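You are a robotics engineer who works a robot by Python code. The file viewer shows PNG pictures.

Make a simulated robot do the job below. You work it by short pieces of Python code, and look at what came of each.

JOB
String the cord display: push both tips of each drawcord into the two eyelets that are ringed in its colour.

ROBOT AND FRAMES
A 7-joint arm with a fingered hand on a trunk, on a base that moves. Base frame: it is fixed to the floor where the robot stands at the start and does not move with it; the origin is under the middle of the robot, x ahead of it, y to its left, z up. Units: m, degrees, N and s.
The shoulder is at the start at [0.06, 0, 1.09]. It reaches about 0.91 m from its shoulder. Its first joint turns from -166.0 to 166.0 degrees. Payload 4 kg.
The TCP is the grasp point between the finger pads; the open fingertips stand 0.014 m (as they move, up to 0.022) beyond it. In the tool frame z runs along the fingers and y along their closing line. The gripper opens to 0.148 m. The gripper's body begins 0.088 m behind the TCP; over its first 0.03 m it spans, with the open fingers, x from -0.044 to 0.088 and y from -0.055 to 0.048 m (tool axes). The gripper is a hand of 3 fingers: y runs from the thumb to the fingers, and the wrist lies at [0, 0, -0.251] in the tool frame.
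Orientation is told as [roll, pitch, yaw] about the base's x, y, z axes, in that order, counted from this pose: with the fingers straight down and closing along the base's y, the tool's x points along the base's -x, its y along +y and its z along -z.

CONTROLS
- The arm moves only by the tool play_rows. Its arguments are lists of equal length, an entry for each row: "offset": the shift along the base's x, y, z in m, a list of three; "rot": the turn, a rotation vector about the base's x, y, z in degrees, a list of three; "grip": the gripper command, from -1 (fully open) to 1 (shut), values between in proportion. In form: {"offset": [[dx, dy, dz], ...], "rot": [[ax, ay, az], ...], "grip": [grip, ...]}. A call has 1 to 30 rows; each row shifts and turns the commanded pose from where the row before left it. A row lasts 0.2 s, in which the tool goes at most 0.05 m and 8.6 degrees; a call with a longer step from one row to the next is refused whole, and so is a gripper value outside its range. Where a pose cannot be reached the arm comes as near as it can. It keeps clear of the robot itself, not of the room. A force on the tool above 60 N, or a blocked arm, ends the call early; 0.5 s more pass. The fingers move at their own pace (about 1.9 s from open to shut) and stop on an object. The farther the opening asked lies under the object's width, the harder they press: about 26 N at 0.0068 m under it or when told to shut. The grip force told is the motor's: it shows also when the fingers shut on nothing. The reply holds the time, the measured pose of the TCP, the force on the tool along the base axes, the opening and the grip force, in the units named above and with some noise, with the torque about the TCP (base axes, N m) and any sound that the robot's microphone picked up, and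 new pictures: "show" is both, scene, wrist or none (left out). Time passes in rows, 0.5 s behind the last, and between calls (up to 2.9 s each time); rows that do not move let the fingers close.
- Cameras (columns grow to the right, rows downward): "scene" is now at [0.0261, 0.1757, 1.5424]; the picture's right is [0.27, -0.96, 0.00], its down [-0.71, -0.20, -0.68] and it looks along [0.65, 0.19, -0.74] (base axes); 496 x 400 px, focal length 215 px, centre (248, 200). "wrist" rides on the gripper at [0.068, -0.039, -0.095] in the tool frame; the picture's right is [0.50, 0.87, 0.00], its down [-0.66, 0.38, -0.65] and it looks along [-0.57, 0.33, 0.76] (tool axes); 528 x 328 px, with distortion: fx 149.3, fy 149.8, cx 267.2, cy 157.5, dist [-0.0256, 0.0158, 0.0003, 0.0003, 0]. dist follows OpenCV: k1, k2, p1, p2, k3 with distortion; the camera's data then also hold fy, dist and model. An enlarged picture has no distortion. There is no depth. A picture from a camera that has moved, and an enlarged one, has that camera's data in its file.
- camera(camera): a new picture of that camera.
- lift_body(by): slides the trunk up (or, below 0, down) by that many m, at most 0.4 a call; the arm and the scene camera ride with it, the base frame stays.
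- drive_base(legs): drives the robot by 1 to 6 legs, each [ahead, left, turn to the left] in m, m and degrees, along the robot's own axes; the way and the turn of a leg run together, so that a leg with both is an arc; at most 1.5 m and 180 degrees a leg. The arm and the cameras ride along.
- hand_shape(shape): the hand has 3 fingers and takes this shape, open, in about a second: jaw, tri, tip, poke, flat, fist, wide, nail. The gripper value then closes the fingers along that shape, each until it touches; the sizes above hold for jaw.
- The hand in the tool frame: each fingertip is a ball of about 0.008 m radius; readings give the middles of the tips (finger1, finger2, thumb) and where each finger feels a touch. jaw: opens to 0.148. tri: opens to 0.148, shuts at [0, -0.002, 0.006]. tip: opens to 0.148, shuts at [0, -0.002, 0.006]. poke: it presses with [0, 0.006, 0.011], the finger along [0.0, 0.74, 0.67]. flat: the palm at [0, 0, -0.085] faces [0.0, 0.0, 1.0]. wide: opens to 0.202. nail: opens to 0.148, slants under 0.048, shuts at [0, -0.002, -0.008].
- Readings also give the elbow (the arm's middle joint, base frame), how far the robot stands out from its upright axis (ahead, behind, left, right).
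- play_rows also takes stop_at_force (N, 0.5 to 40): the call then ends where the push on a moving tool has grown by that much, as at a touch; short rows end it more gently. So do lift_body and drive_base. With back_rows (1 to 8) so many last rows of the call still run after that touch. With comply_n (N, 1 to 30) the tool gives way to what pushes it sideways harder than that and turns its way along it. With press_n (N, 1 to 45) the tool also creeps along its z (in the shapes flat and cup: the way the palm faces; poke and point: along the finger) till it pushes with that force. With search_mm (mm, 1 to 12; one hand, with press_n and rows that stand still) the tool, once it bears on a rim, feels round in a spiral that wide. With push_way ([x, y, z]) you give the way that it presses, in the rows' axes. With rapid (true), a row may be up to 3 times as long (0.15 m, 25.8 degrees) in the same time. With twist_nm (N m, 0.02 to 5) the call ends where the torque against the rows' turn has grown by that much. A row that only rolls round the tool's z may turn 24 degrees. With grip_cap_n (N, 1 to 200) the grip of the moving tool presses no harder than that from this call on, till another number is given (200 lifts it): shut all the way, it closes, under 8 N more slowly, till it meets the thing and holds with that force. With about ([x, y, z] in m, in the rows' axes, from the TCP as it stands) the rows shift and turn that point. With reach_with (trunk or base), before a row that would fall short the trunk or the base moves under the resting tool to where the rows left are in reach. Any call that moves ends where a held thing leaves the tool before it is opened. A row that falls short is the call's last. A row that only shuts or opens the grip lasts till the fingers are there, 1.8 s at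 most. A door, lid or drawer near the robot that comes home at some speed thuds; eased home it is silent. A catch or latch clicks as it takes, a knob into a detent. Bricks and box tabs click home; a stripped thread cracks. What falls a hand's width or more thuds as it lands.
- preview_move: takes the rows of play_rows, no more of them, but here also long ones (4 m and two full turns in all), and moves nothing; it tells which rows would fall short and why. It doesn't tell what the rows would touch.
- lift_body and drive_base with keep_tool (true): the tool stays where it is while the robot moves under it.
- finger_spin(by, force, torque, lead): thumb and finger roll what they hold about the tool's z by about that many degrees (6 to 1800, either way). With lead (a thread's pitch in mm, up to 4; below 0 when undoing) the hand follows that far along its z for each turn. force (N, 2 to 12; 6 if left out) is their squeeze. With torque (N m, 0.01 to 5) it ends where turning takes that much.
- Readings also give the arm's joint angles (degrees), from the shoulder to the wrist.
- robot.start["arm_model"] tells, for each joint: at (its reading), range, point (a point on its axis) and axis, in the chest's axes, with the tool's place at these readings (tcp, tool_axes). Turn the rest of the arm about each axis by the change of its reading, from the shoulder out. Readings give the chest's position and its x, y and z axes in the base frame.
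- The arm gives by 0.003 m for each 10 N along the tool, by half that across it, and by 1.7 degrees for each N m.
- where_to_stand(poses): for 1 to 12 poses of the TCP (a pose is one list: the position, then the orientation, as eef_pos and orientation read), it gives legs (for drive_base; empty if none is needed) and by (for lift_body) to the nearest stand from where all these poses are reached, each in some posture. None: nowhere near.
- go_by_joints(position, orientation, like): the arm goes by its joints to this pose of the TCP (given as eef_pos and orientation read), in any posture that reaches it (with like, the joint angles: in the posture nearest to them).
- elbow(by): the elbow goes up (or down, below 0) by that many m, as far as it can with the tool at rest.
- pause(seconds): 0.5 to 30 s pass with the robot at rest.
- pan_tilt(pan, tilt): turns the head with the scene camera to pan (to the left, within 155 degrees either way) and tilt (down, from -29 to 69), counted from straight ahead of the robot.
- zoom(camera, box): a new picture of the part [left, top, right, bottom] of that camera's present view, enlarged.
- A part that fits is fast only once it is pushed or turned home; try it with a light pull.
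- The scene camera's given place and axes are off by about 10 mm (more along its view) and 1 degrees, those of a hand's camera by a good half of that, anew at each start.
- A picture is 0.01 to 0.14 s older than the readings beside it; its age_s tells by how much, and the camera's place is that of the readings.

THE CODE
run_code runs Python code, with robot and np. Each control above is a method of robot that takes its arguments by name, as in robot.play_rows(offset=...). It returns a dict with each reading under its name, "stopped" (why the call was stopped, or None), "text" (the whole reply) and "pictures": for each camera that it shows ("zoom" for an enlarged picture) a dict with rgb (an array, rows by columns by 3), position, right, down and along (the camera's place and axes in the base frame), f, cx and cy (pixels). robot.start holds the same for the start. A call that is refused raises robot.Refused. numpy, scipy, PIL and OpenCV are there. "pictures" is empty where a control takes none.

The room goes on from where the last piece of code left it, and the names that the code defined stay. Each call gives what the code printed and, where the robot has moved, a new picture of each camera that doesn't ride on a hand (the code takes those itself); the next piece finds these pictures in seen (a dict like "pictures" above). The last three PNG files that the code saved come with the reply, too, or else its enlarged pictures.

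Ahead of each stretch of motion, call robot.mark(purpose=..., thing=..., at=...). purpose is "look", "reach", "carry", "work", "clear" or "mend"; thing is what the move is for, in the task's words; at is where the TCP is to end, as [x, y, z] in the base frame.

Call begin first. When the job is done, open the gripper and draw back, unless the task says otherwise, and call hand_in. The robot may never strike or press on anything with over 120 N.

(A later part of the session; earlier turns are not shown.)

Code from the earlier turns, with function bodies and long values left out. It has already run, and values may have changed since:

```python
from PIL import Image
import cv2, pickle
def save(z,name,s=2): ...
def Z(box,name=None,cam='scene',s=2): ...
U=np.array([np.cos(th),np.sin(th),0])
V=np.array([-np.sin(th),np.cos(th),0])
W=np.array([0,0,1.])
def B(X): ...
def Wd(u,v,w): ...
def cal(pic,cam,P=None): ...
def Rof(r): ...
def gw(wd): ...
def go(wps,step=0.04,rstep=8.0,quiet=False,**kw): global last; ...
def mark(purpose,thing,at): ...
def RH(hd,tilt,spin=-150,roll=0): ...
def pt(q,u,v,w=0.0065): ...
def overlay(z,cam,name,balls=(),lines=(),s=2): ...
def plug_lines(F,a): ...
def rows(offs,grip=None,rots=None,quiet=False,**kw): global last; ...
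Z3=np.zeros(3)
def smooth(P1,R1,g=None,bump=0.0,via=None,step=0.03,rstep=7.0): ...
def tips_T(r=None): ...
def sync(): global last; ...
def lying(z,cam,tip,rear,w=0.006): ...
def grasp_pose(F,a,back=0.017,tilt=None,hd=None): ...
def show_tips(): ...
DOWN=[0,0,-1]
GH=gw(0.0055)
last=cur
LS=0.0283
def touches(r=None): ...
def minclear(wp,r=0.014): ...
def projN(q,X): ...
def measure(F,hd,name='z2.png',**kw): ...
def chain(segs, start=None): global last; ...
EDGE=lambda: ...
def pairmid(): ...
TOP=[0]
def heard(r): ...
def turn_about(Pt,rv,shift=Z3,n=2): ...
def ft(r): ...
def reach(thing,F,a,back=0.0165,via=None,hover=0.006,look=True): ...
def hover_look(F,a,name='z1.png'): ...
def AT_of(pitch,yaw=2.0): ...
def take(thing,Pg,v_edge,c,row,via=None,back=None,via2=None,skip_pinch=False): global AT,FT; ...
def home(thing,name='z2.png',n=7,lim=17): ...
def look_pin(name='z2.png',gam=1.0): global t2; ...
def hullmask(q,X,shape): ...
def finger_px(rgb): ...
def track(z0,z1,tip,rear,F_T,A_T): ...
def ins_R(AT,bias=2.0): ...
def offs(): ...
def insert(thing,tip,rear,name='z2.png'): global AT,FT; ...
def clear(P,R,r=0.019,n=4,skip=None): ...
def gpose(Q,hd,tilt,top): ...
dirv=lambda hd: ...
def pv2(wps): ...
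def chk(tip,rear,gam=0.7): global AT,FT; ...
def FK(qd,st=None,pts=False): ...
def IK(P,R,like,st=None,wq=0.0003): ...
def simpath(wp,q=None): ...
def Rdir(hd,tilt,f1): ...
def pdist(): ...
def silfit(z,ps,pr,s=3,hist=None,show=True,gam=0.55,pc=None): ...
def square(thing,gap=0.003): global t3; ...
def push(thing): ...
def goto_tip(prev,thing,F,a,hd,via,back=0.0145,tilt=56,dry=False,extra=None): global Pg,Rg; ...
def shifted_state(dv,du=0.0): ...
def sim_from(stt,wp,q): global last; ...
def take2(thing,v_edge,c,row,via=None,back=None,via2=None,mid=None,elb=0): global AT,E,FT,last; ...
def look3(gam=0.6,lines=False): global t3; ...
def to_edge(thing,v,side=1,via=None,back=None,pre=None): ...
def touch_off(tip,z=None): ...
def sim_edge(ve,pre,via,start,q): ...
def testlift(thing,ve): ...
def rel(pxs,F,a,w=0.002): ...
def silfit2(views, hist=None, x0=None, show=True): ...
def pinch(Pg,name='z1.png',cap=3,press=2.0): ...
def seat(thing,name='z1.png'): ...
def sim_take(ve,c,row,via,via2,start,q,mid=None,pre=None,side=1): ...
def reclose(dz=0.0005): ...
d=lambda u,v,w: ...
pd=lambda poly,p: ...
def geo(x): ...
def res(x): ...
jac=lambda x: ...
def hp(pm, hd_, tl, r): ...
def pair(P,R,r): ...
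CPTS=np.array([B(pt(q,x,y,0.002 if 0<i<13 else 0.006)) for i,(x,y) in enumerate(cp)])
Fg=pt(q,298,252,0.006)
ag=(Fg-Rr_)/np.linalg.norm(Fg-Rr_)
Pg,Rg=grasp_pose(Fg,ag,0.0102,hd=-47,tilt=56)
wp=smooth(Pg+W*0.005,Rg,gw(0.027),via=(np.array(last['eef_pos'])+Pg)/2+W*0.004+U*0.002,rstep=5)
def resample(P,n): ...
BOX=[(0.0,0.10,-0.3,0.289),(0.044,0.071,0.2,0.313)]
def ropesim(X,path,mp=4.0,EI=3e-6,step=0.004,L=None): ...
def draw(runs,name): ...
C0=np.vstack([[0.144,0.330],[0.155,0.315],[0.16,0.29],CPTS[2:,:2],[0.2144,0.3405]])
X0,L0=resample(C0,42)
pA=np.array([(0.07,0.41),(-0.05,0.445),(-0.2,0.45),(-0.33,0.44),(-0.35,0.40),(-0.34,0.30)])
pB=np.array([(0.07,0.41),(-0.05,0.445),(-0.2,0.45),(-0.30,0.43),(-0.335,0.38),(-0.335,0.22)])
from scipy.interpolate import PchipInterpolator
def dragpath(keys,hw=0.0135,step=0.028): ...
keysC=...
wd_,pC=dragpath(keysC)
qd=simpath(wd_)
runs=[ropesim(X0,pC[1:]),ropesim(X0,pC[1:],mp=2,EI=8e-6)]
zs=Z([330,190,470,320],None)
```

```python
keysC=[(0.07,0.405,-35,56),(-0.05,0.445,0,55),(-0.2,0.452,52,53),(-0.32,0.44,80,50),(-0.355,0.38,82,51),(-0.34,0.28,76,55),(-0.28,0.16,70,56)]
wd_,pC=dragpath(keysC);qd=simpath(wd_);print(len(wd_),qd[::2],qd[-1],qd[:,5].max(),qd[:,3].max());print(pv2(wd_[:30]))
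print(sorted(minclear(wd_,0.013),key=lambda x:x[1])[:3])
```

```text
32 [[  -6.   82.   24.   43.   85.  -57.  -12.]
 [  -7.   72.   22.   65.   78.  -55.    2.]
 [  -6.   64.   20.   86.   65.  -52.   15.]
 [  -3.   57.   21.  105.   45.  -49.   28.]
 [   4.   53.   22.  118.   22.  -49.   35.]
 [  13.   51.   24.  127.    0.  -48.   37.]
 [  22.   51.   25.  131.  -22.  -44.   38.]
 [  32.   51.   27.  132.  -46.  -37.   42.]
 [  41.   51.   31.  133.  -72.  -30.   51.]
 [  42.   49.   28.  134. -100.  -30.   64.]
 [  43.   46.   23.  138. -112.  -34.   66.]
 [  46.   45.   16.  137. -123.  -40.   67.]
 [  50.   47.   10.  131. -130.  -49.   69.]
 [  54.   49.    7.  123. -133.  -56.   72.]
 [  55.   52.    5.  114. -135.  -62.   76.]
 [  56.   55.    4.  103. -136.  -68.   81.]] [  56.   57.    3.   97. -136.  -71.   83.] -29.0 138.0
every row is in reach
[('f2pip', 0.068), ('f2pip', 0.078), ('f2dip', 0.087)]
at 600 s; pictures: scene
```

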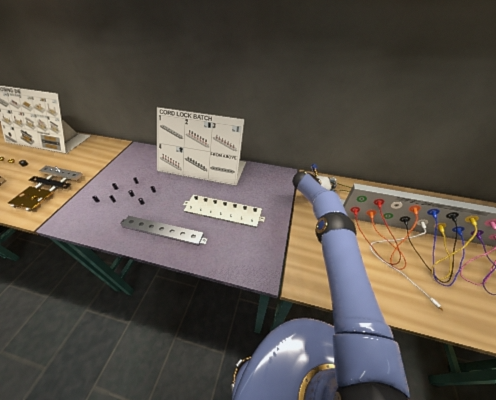

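```python
wd_,pC=dragpath(keysC,hw=0.016);mark('carry','green drawcord tip',wd_[-1][0])
P0=np.array(last['eef_pos'])
r=go([(P0+W*0.003+dirv(135)*0.003,None,None)]+wd_[:7],rstep=8.5,grip_cap_n=2.4);print(pdist())
zw=Z([160,60,400,260],None,'wrist');save(zw,'z1.png',2)
```

```text
t 600.8 B [0.1154 0.3664 0.0251] ori [  37.    46.4 -145.7] F [0.1, 0.0, 0.0] T [0.04, 0.0, 0.01] w 0.0115 gf 2.5 stop stopped in row 5: the held thing left the tool; the commanded pose is now the measured one
    fingertips: [[0.0098, 0.0066, 0.0048], [-0.0104, 0.0063, 0.0049], [-0.0002, -0.0117, 0.0048]]
    joint angles: [-6.6, 76.9, 22.4, 53.7, 82.1, -56.5, -5.3]
    joints allow a turn about the tool's z of: [180.0, -160.0]
    stopped in row 5: the held thing left the tool; the commanded pose is now the measured one
0.0207
at 601 s; pictures: scene, z1.png
```

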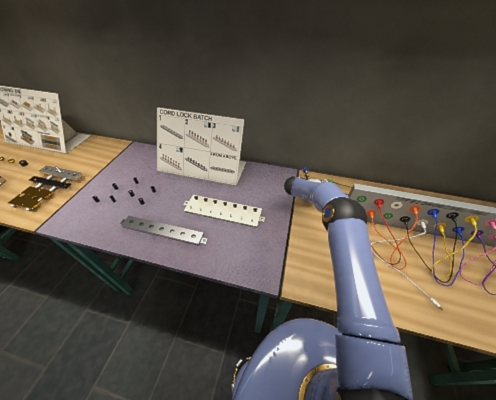

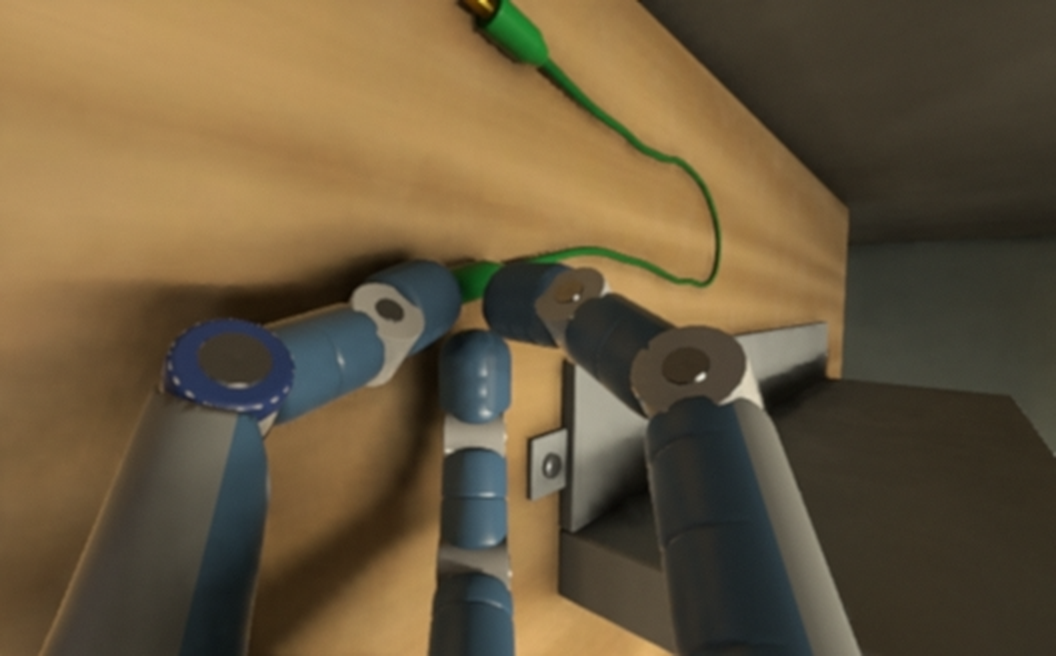

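```python
sync();zw=Z([235,130,305,185],None,'wrist');zz=zw.copy();zz['rgb']=(255*(zw['rgb']/255.)**0.55).astype(np.uint8);save(zz,'z1.png',2);show_tips()
```

```text
tips [[0.1223, 0.3594, 0.0312], [0.1086, 0.3587, 0.0164], [0.1225, 0.374, 0.0163]]
at 601 s; pictures: z1.png
```

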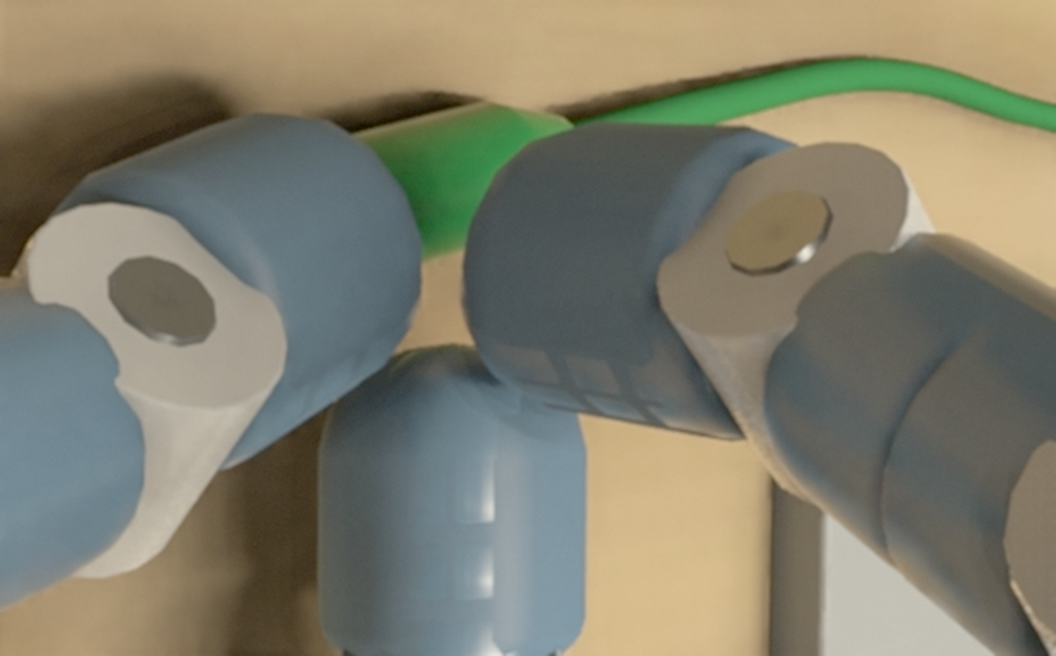

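```python
q=cal(zw,'wrist');A_=pt(q,400,193,0.006);Rr_=pt(q,570,155,0.006);ag=(A_-Rr_)/np.linalg.norm(A_-Rr_);hg=np.degrees(np.arctan2(ag@V,ag@U));Fg=Rr_+LS*ag;print(B(Fg),B(Rr_),hg)
overlay(zz,'wrist','z2.png',lines=plug_lines(Fg,ag))
for h_ in (-50,-53):
    Pg,Rg=grasp_pose(Fg,ag,0.011,hd=h_,tilt=56);wp=smooth(Pg,Rg);print(pv2(wp)[:60],simpath(wp)[-1])
Pg,Rg=grasp_pose(Fg,ag,0.011,hd=-50,tilt=56);mark('mend','green drawcord tip',Pg)
P0=np.array(last['eef_pos'])
r=go([(P0+W*0.005,None,gw(0.024))]+chain([(Pg+W*0.012,Rg,None,{})],start=(P0+W*0.005,Rof(last))));sync();show_tips()
zw=Z([235,130,305,185],None,'wrist');zz=zw.copy();zz['rgb']=(255*(zw['rgb']/255.)**0.6).astype(np.uint8);overlay(zz,'wrist','z1.png',lines=plug_lines(Fg,ag));
```

```text
[0.1281519  0.36053625 0.006     ] [0.13355894 0.3327576  0.006     ] 101.0147510569858
every row is in reach [ -9.  88.  25.  30.  89. -62. -18.]
every row is in reach [-16. 101.  29.   1.  93. -65. -33.]
t 602.5 B [0.1305 0.3506 0.032 ] ori [  36.6   45.9 -153.6] F [0.2, 0.1, 0.4] T [0.01, -0.02, -0.01] w 0.0246 gf 0.0 stop None
    fingertips: [[0.0173, 0.0098, 0.0061], [-0.0171, 0.0099, 0.0053], [-0.0003, -0.0198, 0.0058]]
    joint angles: [-8.9, 85.8, 25.3, 32.1, 89.1, -62.7, -17.4]
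    joints allow a turn about the tool's z of: [190.0, -150.0]
   tips [[0.1393, 0.3374, 0.0444], [0.115, 0.3397, 0.0202], [0.1414, 0.3613, 0.0196]]
at 603 s; pictures: scene, z2.png, z1.png
```

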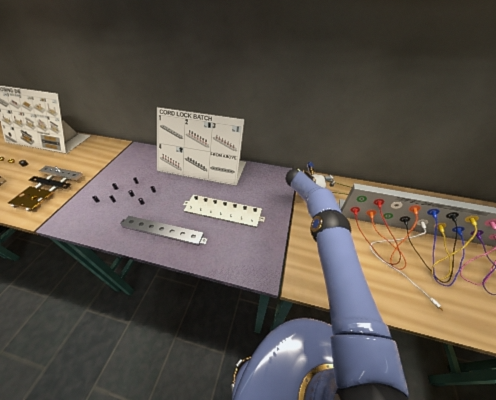

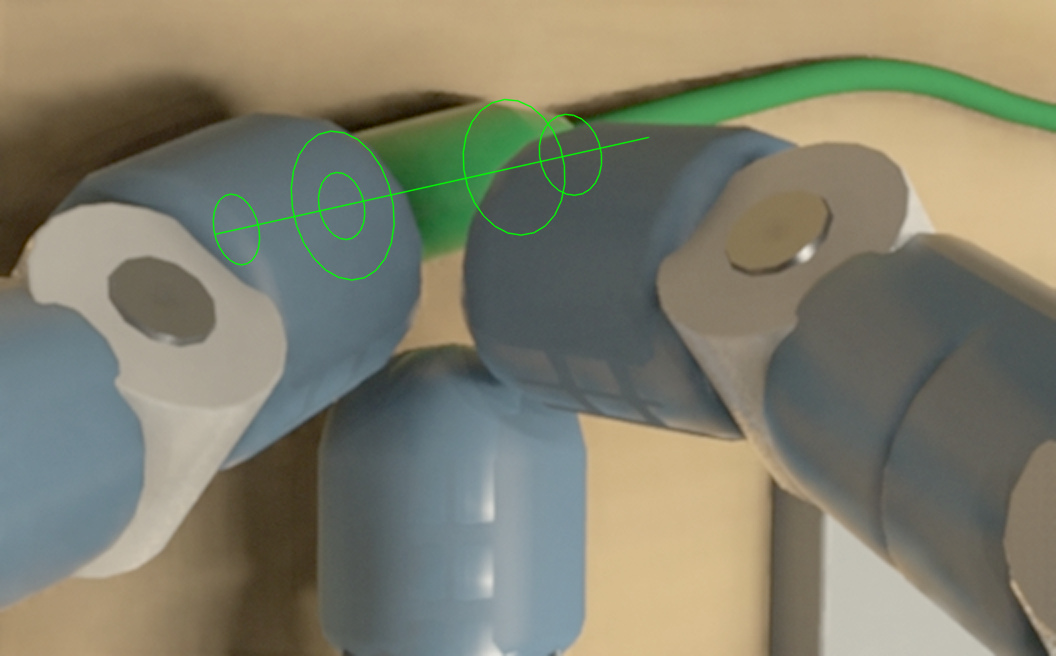

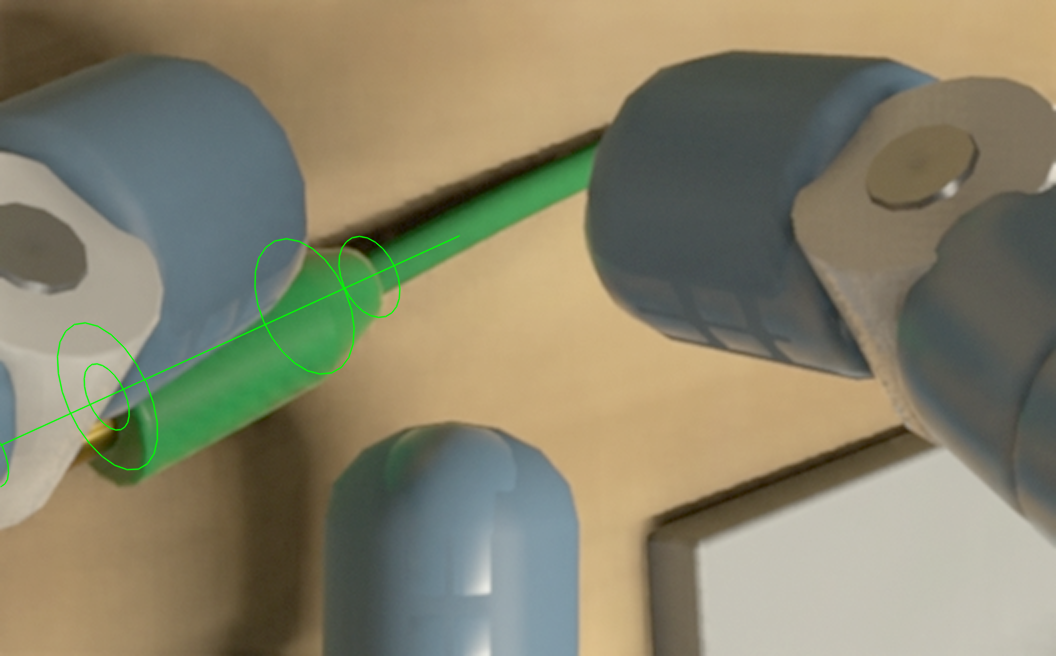

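```python
q=cal(zw,'wrist');Fg=pt(q,98,410,0.006);Rr_=pt(q,355,288,0.006);ag=(Fg-Rr_)/np.linalg.norm(Fg-Rr_);hg=np.degrees(np.arctan2(ag@V,ag@U));print(B(Fg),B(Rr_),hg,np.linalg.norm(Fg-Rr_))
Pg,Rg=grasp_pose(Fg,ag,0.010,hd=-50,tilt=56);print(B(Pg)-B(last['eef_pos']))
print(pinch(Pg,press=2.6));print(touches(),tips_T(),last['joint angles'])
```

```text
[0.12731995 0.36140109 0.006     ] [0.13285439 0.3344816  0.006     ] 101.61767782112635 0.02748251981553725
[ 3.60218741e-05  2.34768998e-03 -1.22115252e-02]
t 2.0 f0 2.6 pinch dist 0.0259 h 0.0089 [True, True] top touch False gf 3.2 w 0.0166 Fz 3.4 None
   tips [[0.136, 0.3437, 0.025], [0.1209, 0.3433, 0.0101], [0.1409, 0.3597, 0.0084]]
True
[None, array([-0.0095,  0.0023,  0.008 ]), array([-0.0049, -0.012 ,  0.0067])] [[ 0.0097  0.0067  0.0042]
 [-0.0114  0.0082  0.0047]
 [ 0.0004 -0.0148  0.0058]] [-10.1, 88.9, 25.4, 28.0, 89.1, -62.5, -18.3]
at 605 s; pictures: scene, z1.png
```

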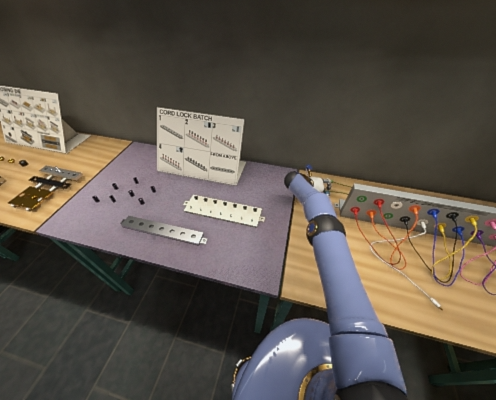

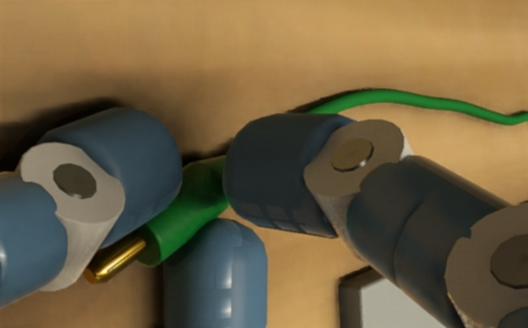

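```python
r=rows([W*0.0004,Z3],gw(0.0135),quiet=True);print(pdist(),r['grip_width'],r['grip_force'],r['wrist_force'],tips_T(),touches());sync();show_tips()
save(Z([235,115,315,185],None,'wrist'),'z1.png',2)
```

```text
0.0251 0.014 2.8 [-1.3, 0.7, 2.4] [[ 0.0097  0.0067  0.0042]
 [-0.0114  0.0082  0.0047]
 [-0.0002 -0.0142  0.0056]] [None, array([-0.009 ,  0.0018,  0.0076]), array([-0.0048, -0.0108,  0.0075])]
   tips [[0.1361, 0.3433, 0.0253], [0.121, 0.343, 0.0105], [0.1402, 0.359, 0.0088]]
at 606 s; pictures: scene, z1.png
```

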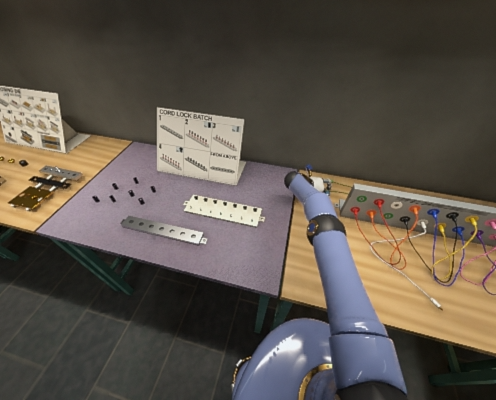

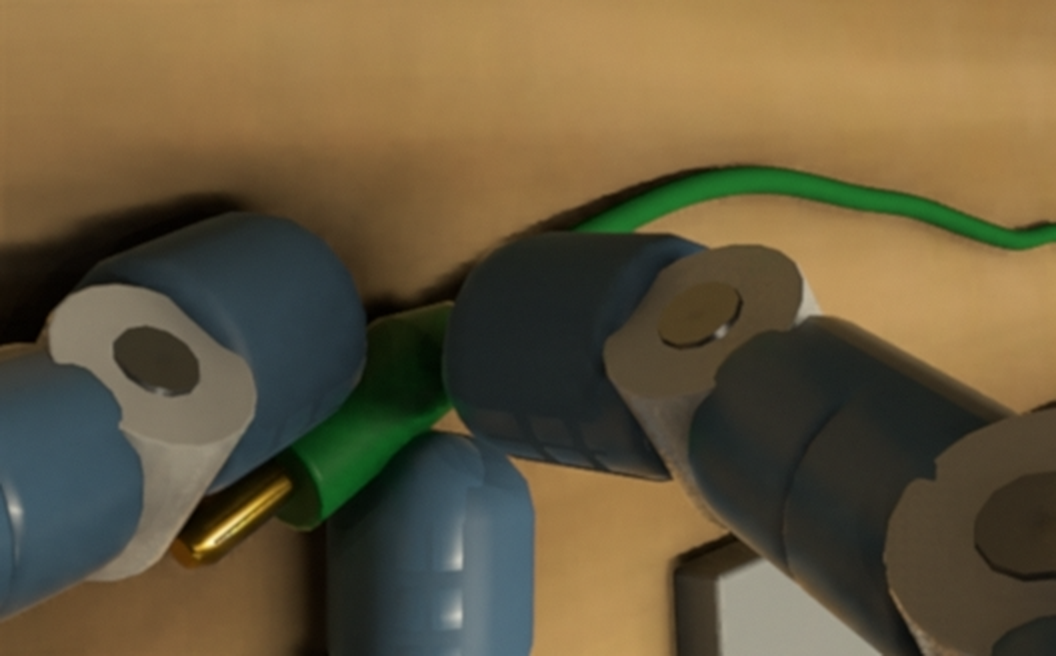

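```python
mark('carry','green drawcord tip',Wd(-0.28,0.16,0.02))
dv=dirv(132)
r=rows([dv*0.006,dv*0.012,dv*0.016,dv*0.018,dv*0.018],GH,press_n=1.2,push_way=DOWN,grip_cap_n=3);print(pdist());sync();show_tips()
save(Z([235,115,315,185],None,'wrist'),'z1.png',2)
```

```text
t 607.5 B [0.0825 0.4054 0.019 ] ori [  36.8   46.1 -153.3] F [-0.4, -0.9, 2.0] T [0.0, -0.02, 0.0] w 0.0136 gf 2.9 stop None
    fingertips: [[0.0097, 0.0067, 0.0042], [-0.0105, 0.0072, 0.005], [-0.0002, -0.0142, 0.0056]]
    touch: [-, [-0.0083, 0.0025, 0.0079], [-0.0048, -0.011, 0.0061]]
    joint angles: [-11.8, 79.5, 24.1, 49.8, 86.7, -66.6, -2.9]
    joints allow a turn about the tool's z of: [170.0, -160.0]
0.0238
   tips [[0.0894, 0.3968, 0.0235], [0.0756, 0.3969, 0.0087], [0.0935, 0.4124, 0.007]]
at 608 s; pictures: scene, z1.png
```

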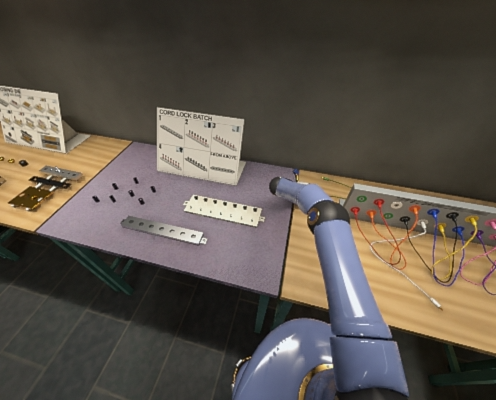

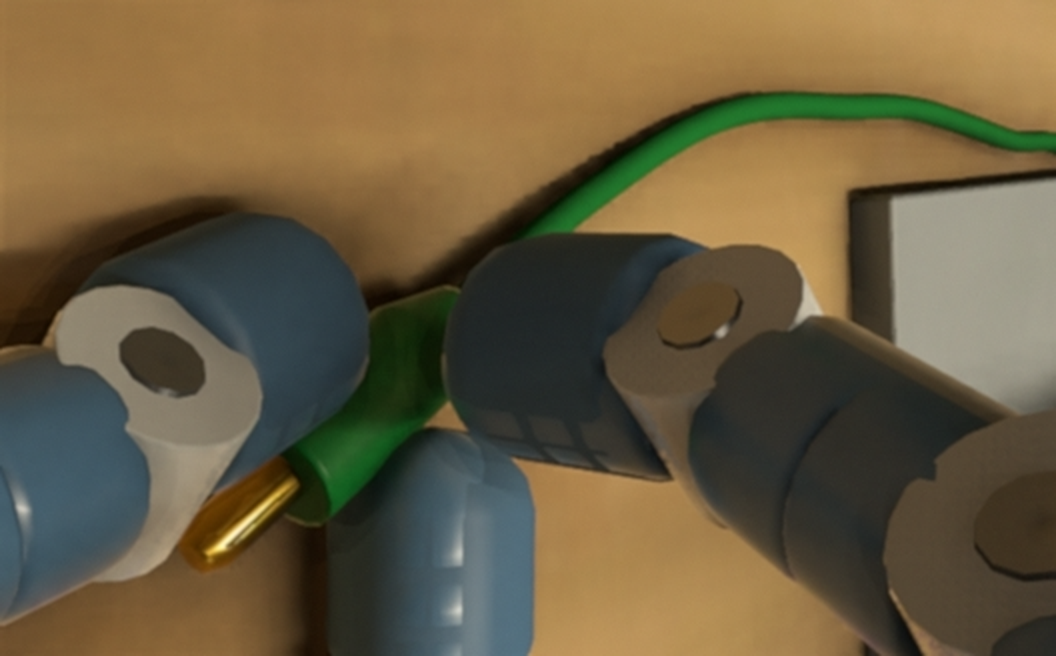

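```python
def dragpath(keys,h0,hw=0.0135,step=0.028):
    Rt=Rof(last);c=Rt.T@(pairmid()-np.array(last['eef_pos']));b=B(pairmid())
    K=np.array([(b[0],b[1],h0,56)]+keys,float);s=np.r_[0,np.cumsum(np.linalg.norm(np.diff(K[:,:2],axis=0),axis=1))];f=PchipInterpolator(s,K)
    ss=np.linspace(0,s[-1],400);Y=f(ss);cost=np.r_[0,np.cumsum(np.maximum(np.linalg.norm(np.diff(Y[:,:2],axis=0),axis=1)/step,np.hypot(*np.diff(Y[:,2:],axis=0).T)/7.5))]
    n=int(np.ceil(cost[-1]));out=[]
    for t in np.interp(np.linspace(0,cost[-1],n+1)[1:],cost,ss):
        u,v,h,tl=f(t);R=RH(h,tl);out.append((Wd(u,v,hw+0.0002*(56-tl))-R@c,R,None,0.049))
    return out,Y[::10,:2]
keysC=[(0.03,0.435,-30,56),(-0.06,0.448,2,55),(-0.2,0.452,52,53),(-0.32,0.44,80,50),(-0.355,0.38,82,51),(-0.34,0.28,76,55),(-0.28,0.16,70,56)]
wd_,pC=dragpath(keysC,-50,hw=0.013);qd=simpath(wd_);print(len(wd_),qd[-1],qd[:,5].max(),qd[:,3].max(),pv2(wd_[:30]))
P0=np.array(last['eef_pos'])
r=go([(P0+W*0.003+dirv(140)*0.003,None,None)]+wd_[:12],rstep=8.5,grip_cap_n=2.4);print(pdist())
zw=Z([160,60,400,260],None,'wrist');save(zw,'z1.png',2)
```

```text
29 [  55.   57.    2.   97. -135.  -71.   83.] -31.0 138.0 every row is in reach
t 611.0 B [-0.1648  0.4511  0.0247] ori [ 34.2  43.8 -65.1] F [-0.5, -0.3, 0.0] T [0.02, 0.03, 0.01] w 0.0129 gf 2.2 stop None
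    fingertips: [[0.0093, 0.0049, 0.0042], [-0.0105, 0.006, 0.0048], [-0.0002, -0.0142, 0.0056]]
    touch: [-, [-0.0096, 0.0, 0.0069], [-0.0052, -0.0113, 0.0061]]
    joint angles: [27.2, 49.3, 24.7, 133.3, -39.3, -40.1, 42.0]
    joints allow a turn about the tool's z of: [270.0, -320.0]
0.0227
at 611 s; pictures: scene, z1.png
```

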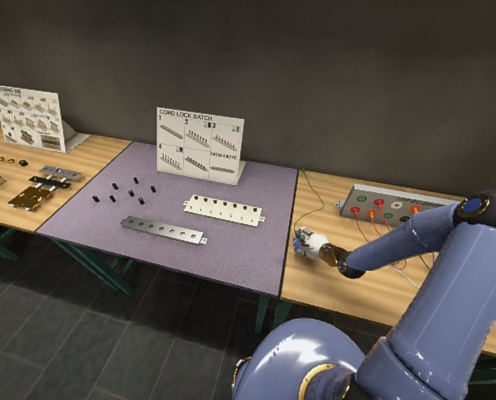

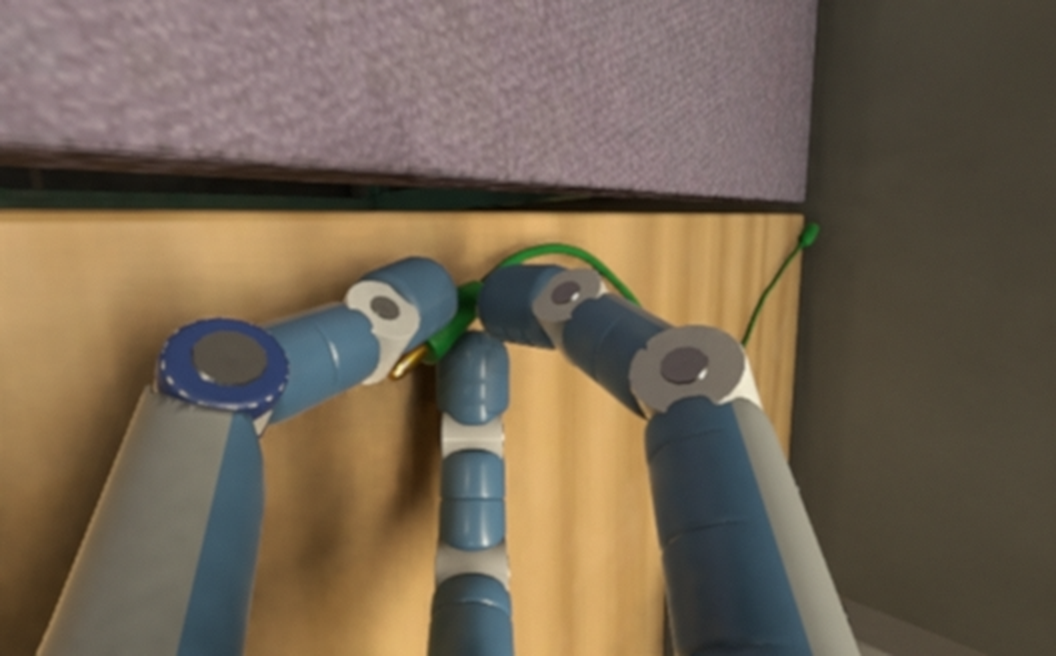

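```python
zs=Z([270,155,390,252],None);save(zs,'z3.png',2)
zg=Z([288,160,328,192],None);save(zg,'z1.png',2)
```

```text
at 611 s; pictures: z3.png, z1.png
```

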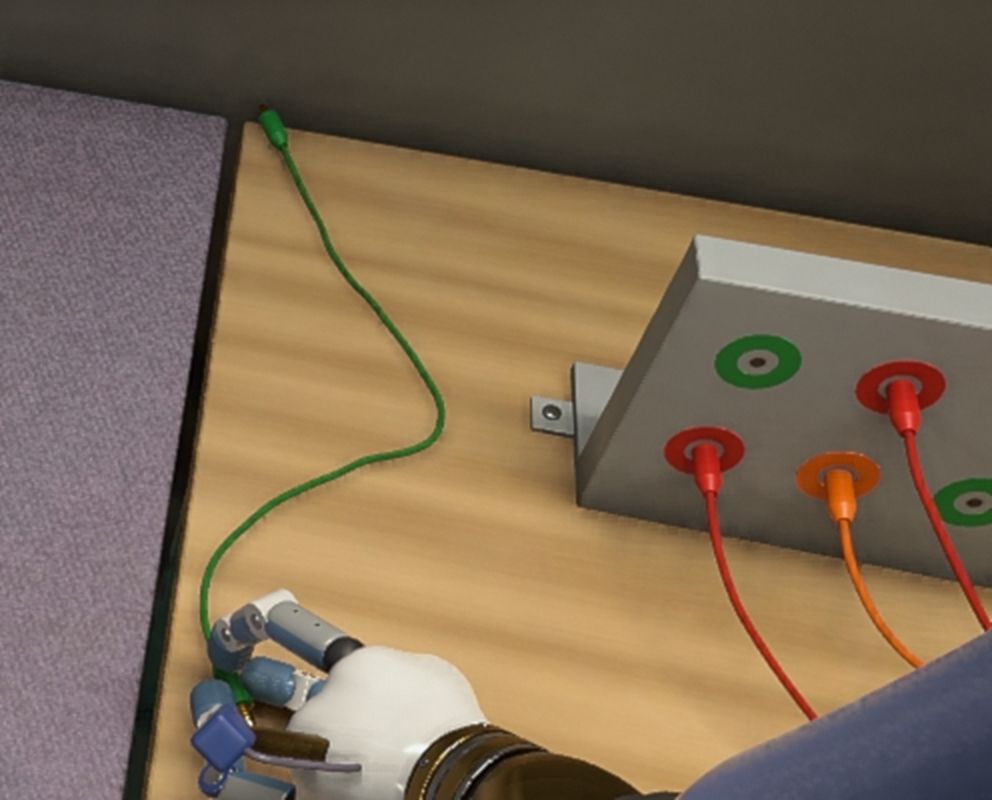

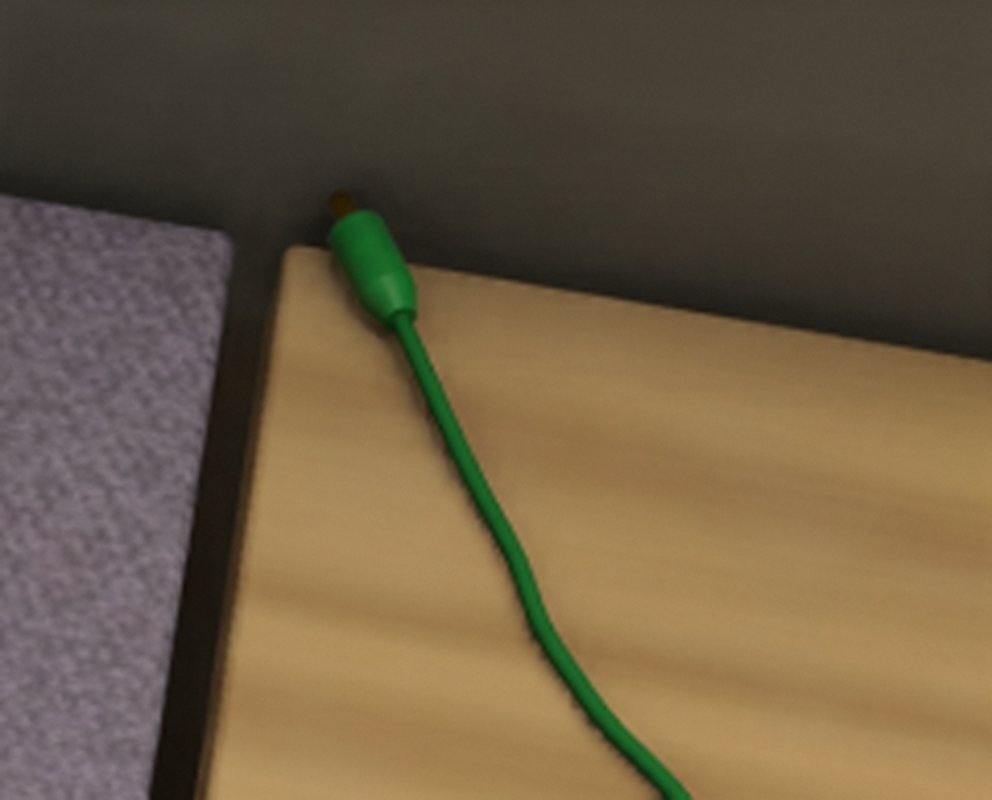

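```python
def dragpath(keys,h0,t0,hw=0.0135,step=0.028):
    Rt=Rof(last);c=Rt.T@(pairmid()-np.array(last['eef_pos']));b=B(pairmid())
    K=np.array([(b[0],b[1],h0,t0)]+keys,float);s=np.r_[0,np.cumsum(np.linalg.norm(np.diff(K[:,:2],axis=0),axis=1))];f=PchipInterpolator(s,K)
    ss=np.linspace(0,s[-1],400);Y=f(ss);cost=np.r_[0,np.cumsum(np.maximum(np.linalg.norm(np.diff(Y[:,:2],axis=0),axis=1)/step,np.hypot(*np.diff(Y[:,2:],axis=0).T)/7.5))]
    n=int(np.ceil(cost[-1]));out=[]
    for t in np.interp(np.linspace(0,cost[-1],n+1)[1:],cost,ss):
        u,v,h,tl=f(t);R=RH(h,tl);out.append((Wd(u,v,hw+0.0002*(56-tl))-R@c,R,None,0.049))
    return out,Y[::10,:2]
z_=Rof(last)[:,2];h0=np.degrees(np.arctan2(z_@V,z_@U));t0=np.degrees(np.arccos(-z_[2]));print(h0,t0)
wd_,pC=dragpath([(-0.26,0.43,62,51),(-0.345,0.37,76,51),(-0.345,0.27,74,55),(-0.29,0.16,70,56)],h0,t0,hw=0.0125,step=0.024);qd=simpath(wd_);t_=pv2(wd_);print(len(wd_),qd[-1],qd[:,5].max(),qd[:,3].max(),t_)
if t_.startswith('every'):
    r=go(wd_,rstep=8.5);print(pdist())
    zs=Z([280,165,430,286],None);save(zs,'z3.png',2);zw=Z([160,60,400,260],None,'wrist');save(zw,'z1.png',2)
```

```text
39.58696929914973 53.34795567879452
18 [  54.   57.    1.   98. -135.  -72.   81.] -33.0 138.0 every row is in reach
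t 615.1 B [-0.2894  0.1614  0.02  ] ori [ 36.1  46.3 -33. ] F [-2.3, 0.4, 4.5] T [-0.01, 0.05, -0.02] w 0.0131 gf 2.1 stop None
    fingertips: [[0.0093, 0.0049, 0.0042], [-0.0099, 0.0059, 0.0042], [-0.0002, -0.0141, 0.0047]]
    touch: [-, [-0.0096, -0.0005, 0.0067], [-0.0052, -0.0101, 0.0067]]
    joint angles: [54.9, 57.3, 1.4, 98.1, -136.1, -71.7, 82.1]
    joints allow a turn about the tool's z of: [100.0, -270.0]
0.0222
at 615 s; pictures: scene, z3.png, z1.png
```

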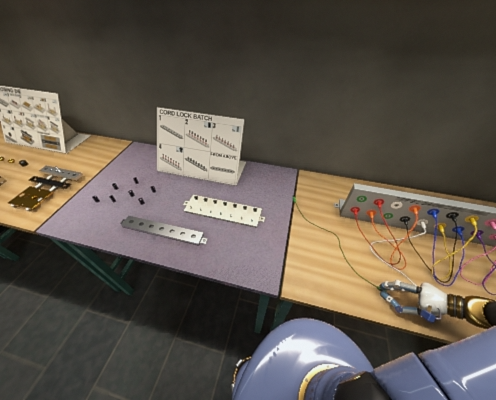

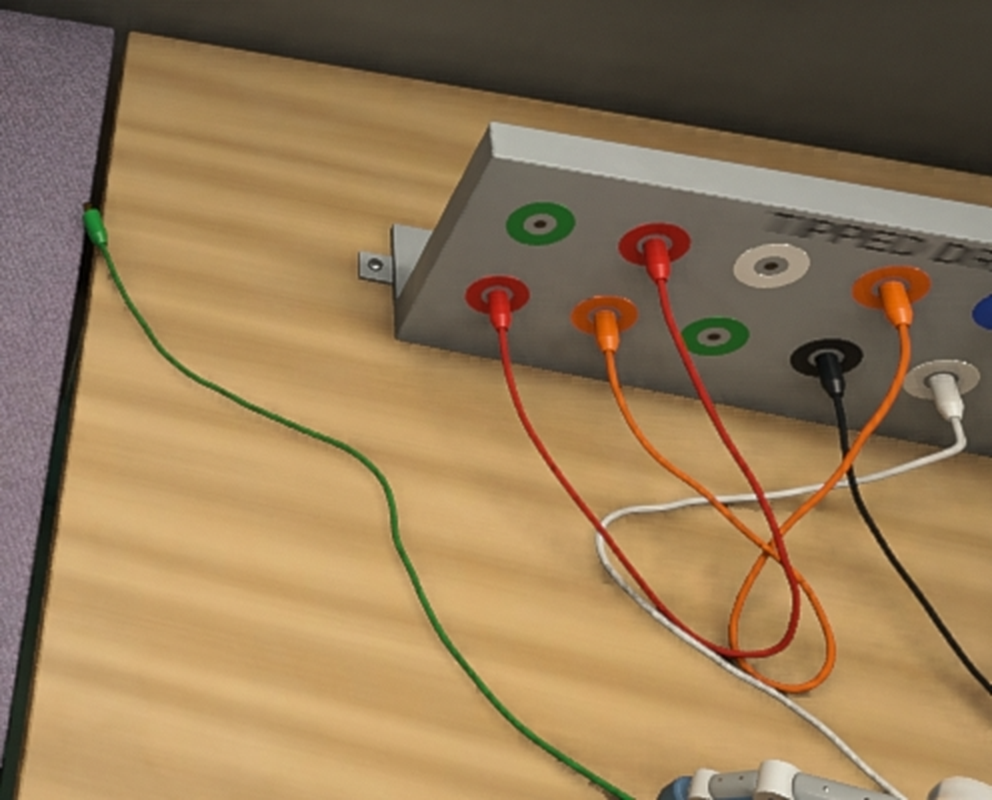

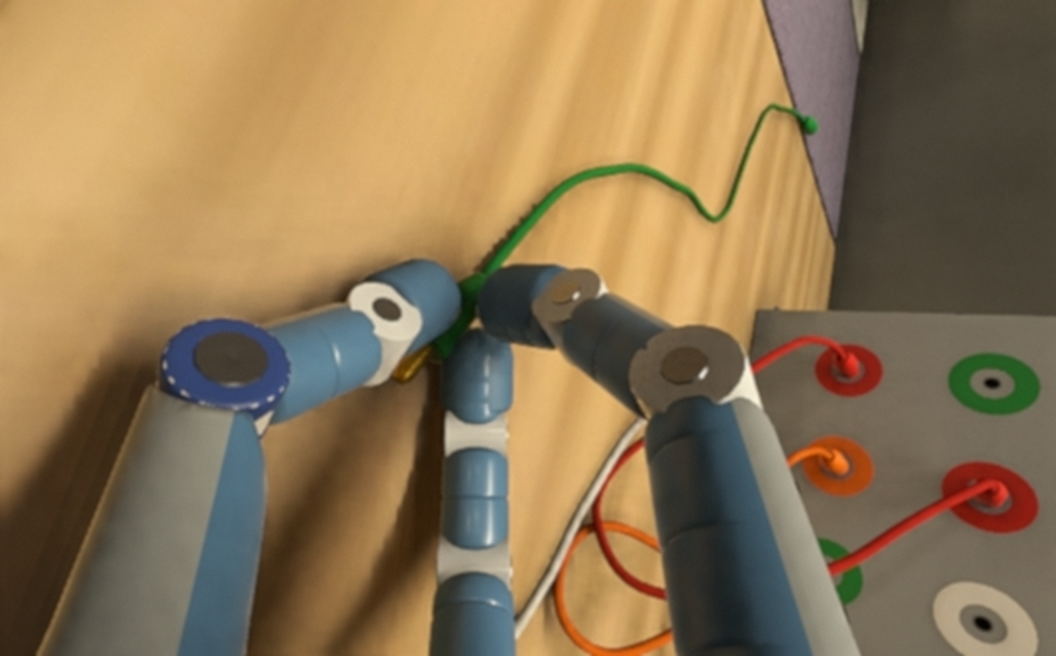

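```python
P0=np.array(last['eef_pos']);dv=U*(-0.045)+V*(-0.062);mark('carry','green drawcord tip',P0+dv)
r=rows([W*0.002+dv*0.05,W*0.001+dv*0.15]+[dv*0.2]*4);print(pdist())
zs=Z([280,175,430,296],None);save(zs,'z3.png',2);zw=Z([160,60,400,260],None,'wrist');save(zw,'z1.png',2)
```

```text
t 617.0 B [-0.3327  0.0944  0.0227] ori [ 36.3  46.3 -33.2] F [-0.2, -0.3, -0.4] T [0.01, 0.03, 0.01] w 0.0126 gf 2.8 stop None
    fingertips: [[0.0093, 0.0049, 0.0042], [-0.0091, 0.0051, 0.0048], [0.0001, -0.012, 0.006]]
    touch: [-, [-0.009, -0.0005, 0.0127], -]
    joint angles: [61.1, 59.7, -1.5, 90.2, -141.4, -79.4, 81.2]
    joints allow a turn about the tool's z of: [100.0, -270.0]
0.0195
at 617 s; pictures: scene, z3.png, z1.png
```

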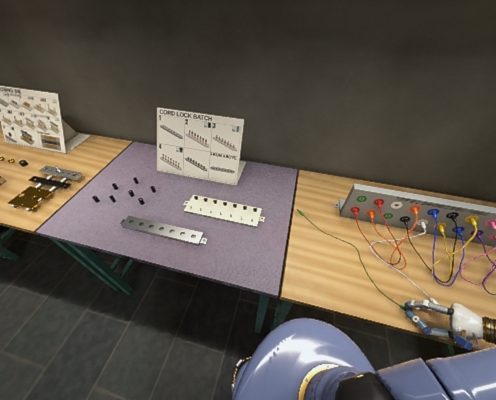

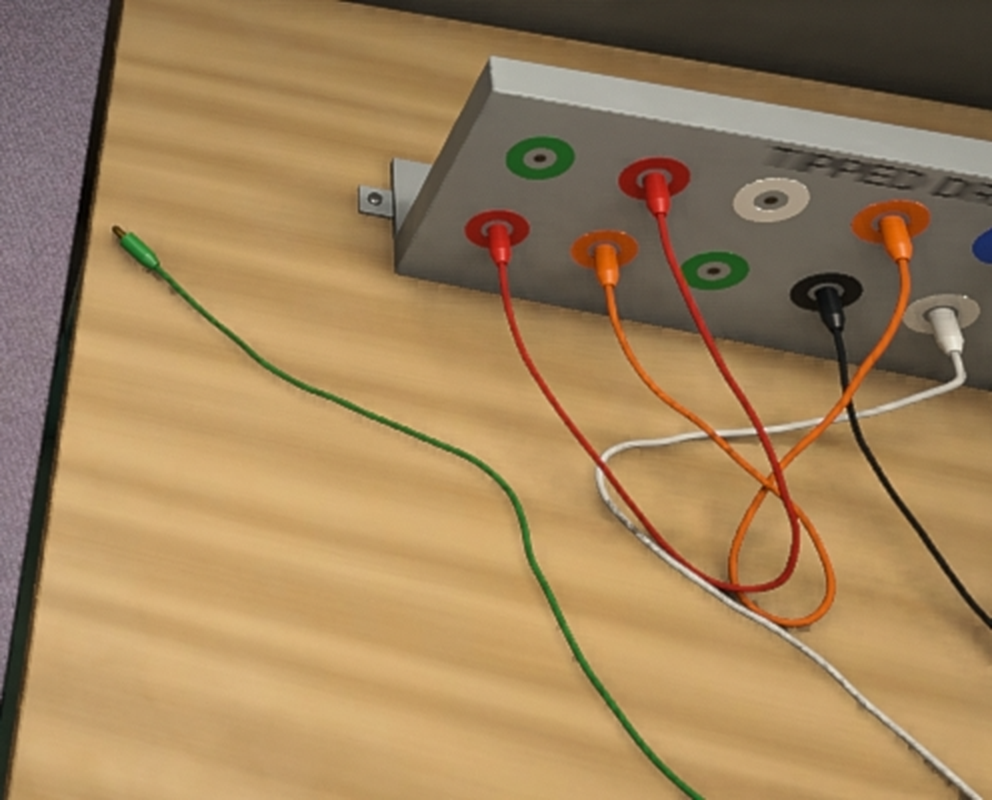

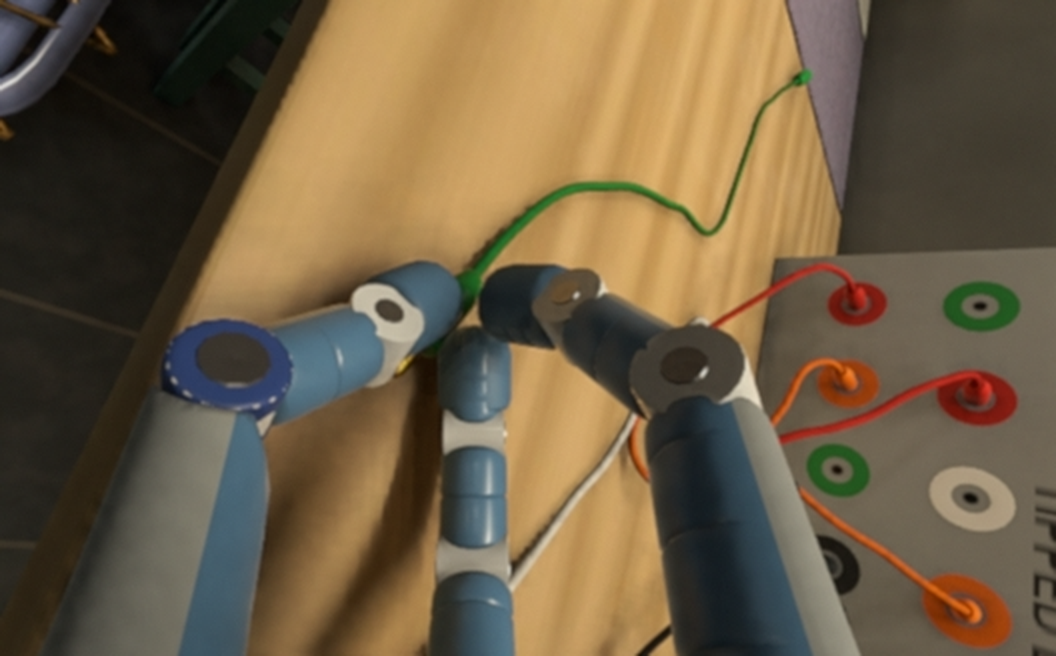

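```python
F,a,hd=lying(zs,'scene',(118,232),(157,267));F,a,hd=measure(F,hd)
zc=Z([345,195,435,290],None);save(zc,'z3.png',2)
zw=Z([330,150,460,290],None,'wrist');save(zw,'z1.png',2)
```

```text
F [-0.0211  0.46    0.006 ] hd 49.9 len 0.0355
lying [-0.0187  0.4616  0.006 ] hd 48.0
at 617 s; pictures: z2.png, z3.png, z1.png
```

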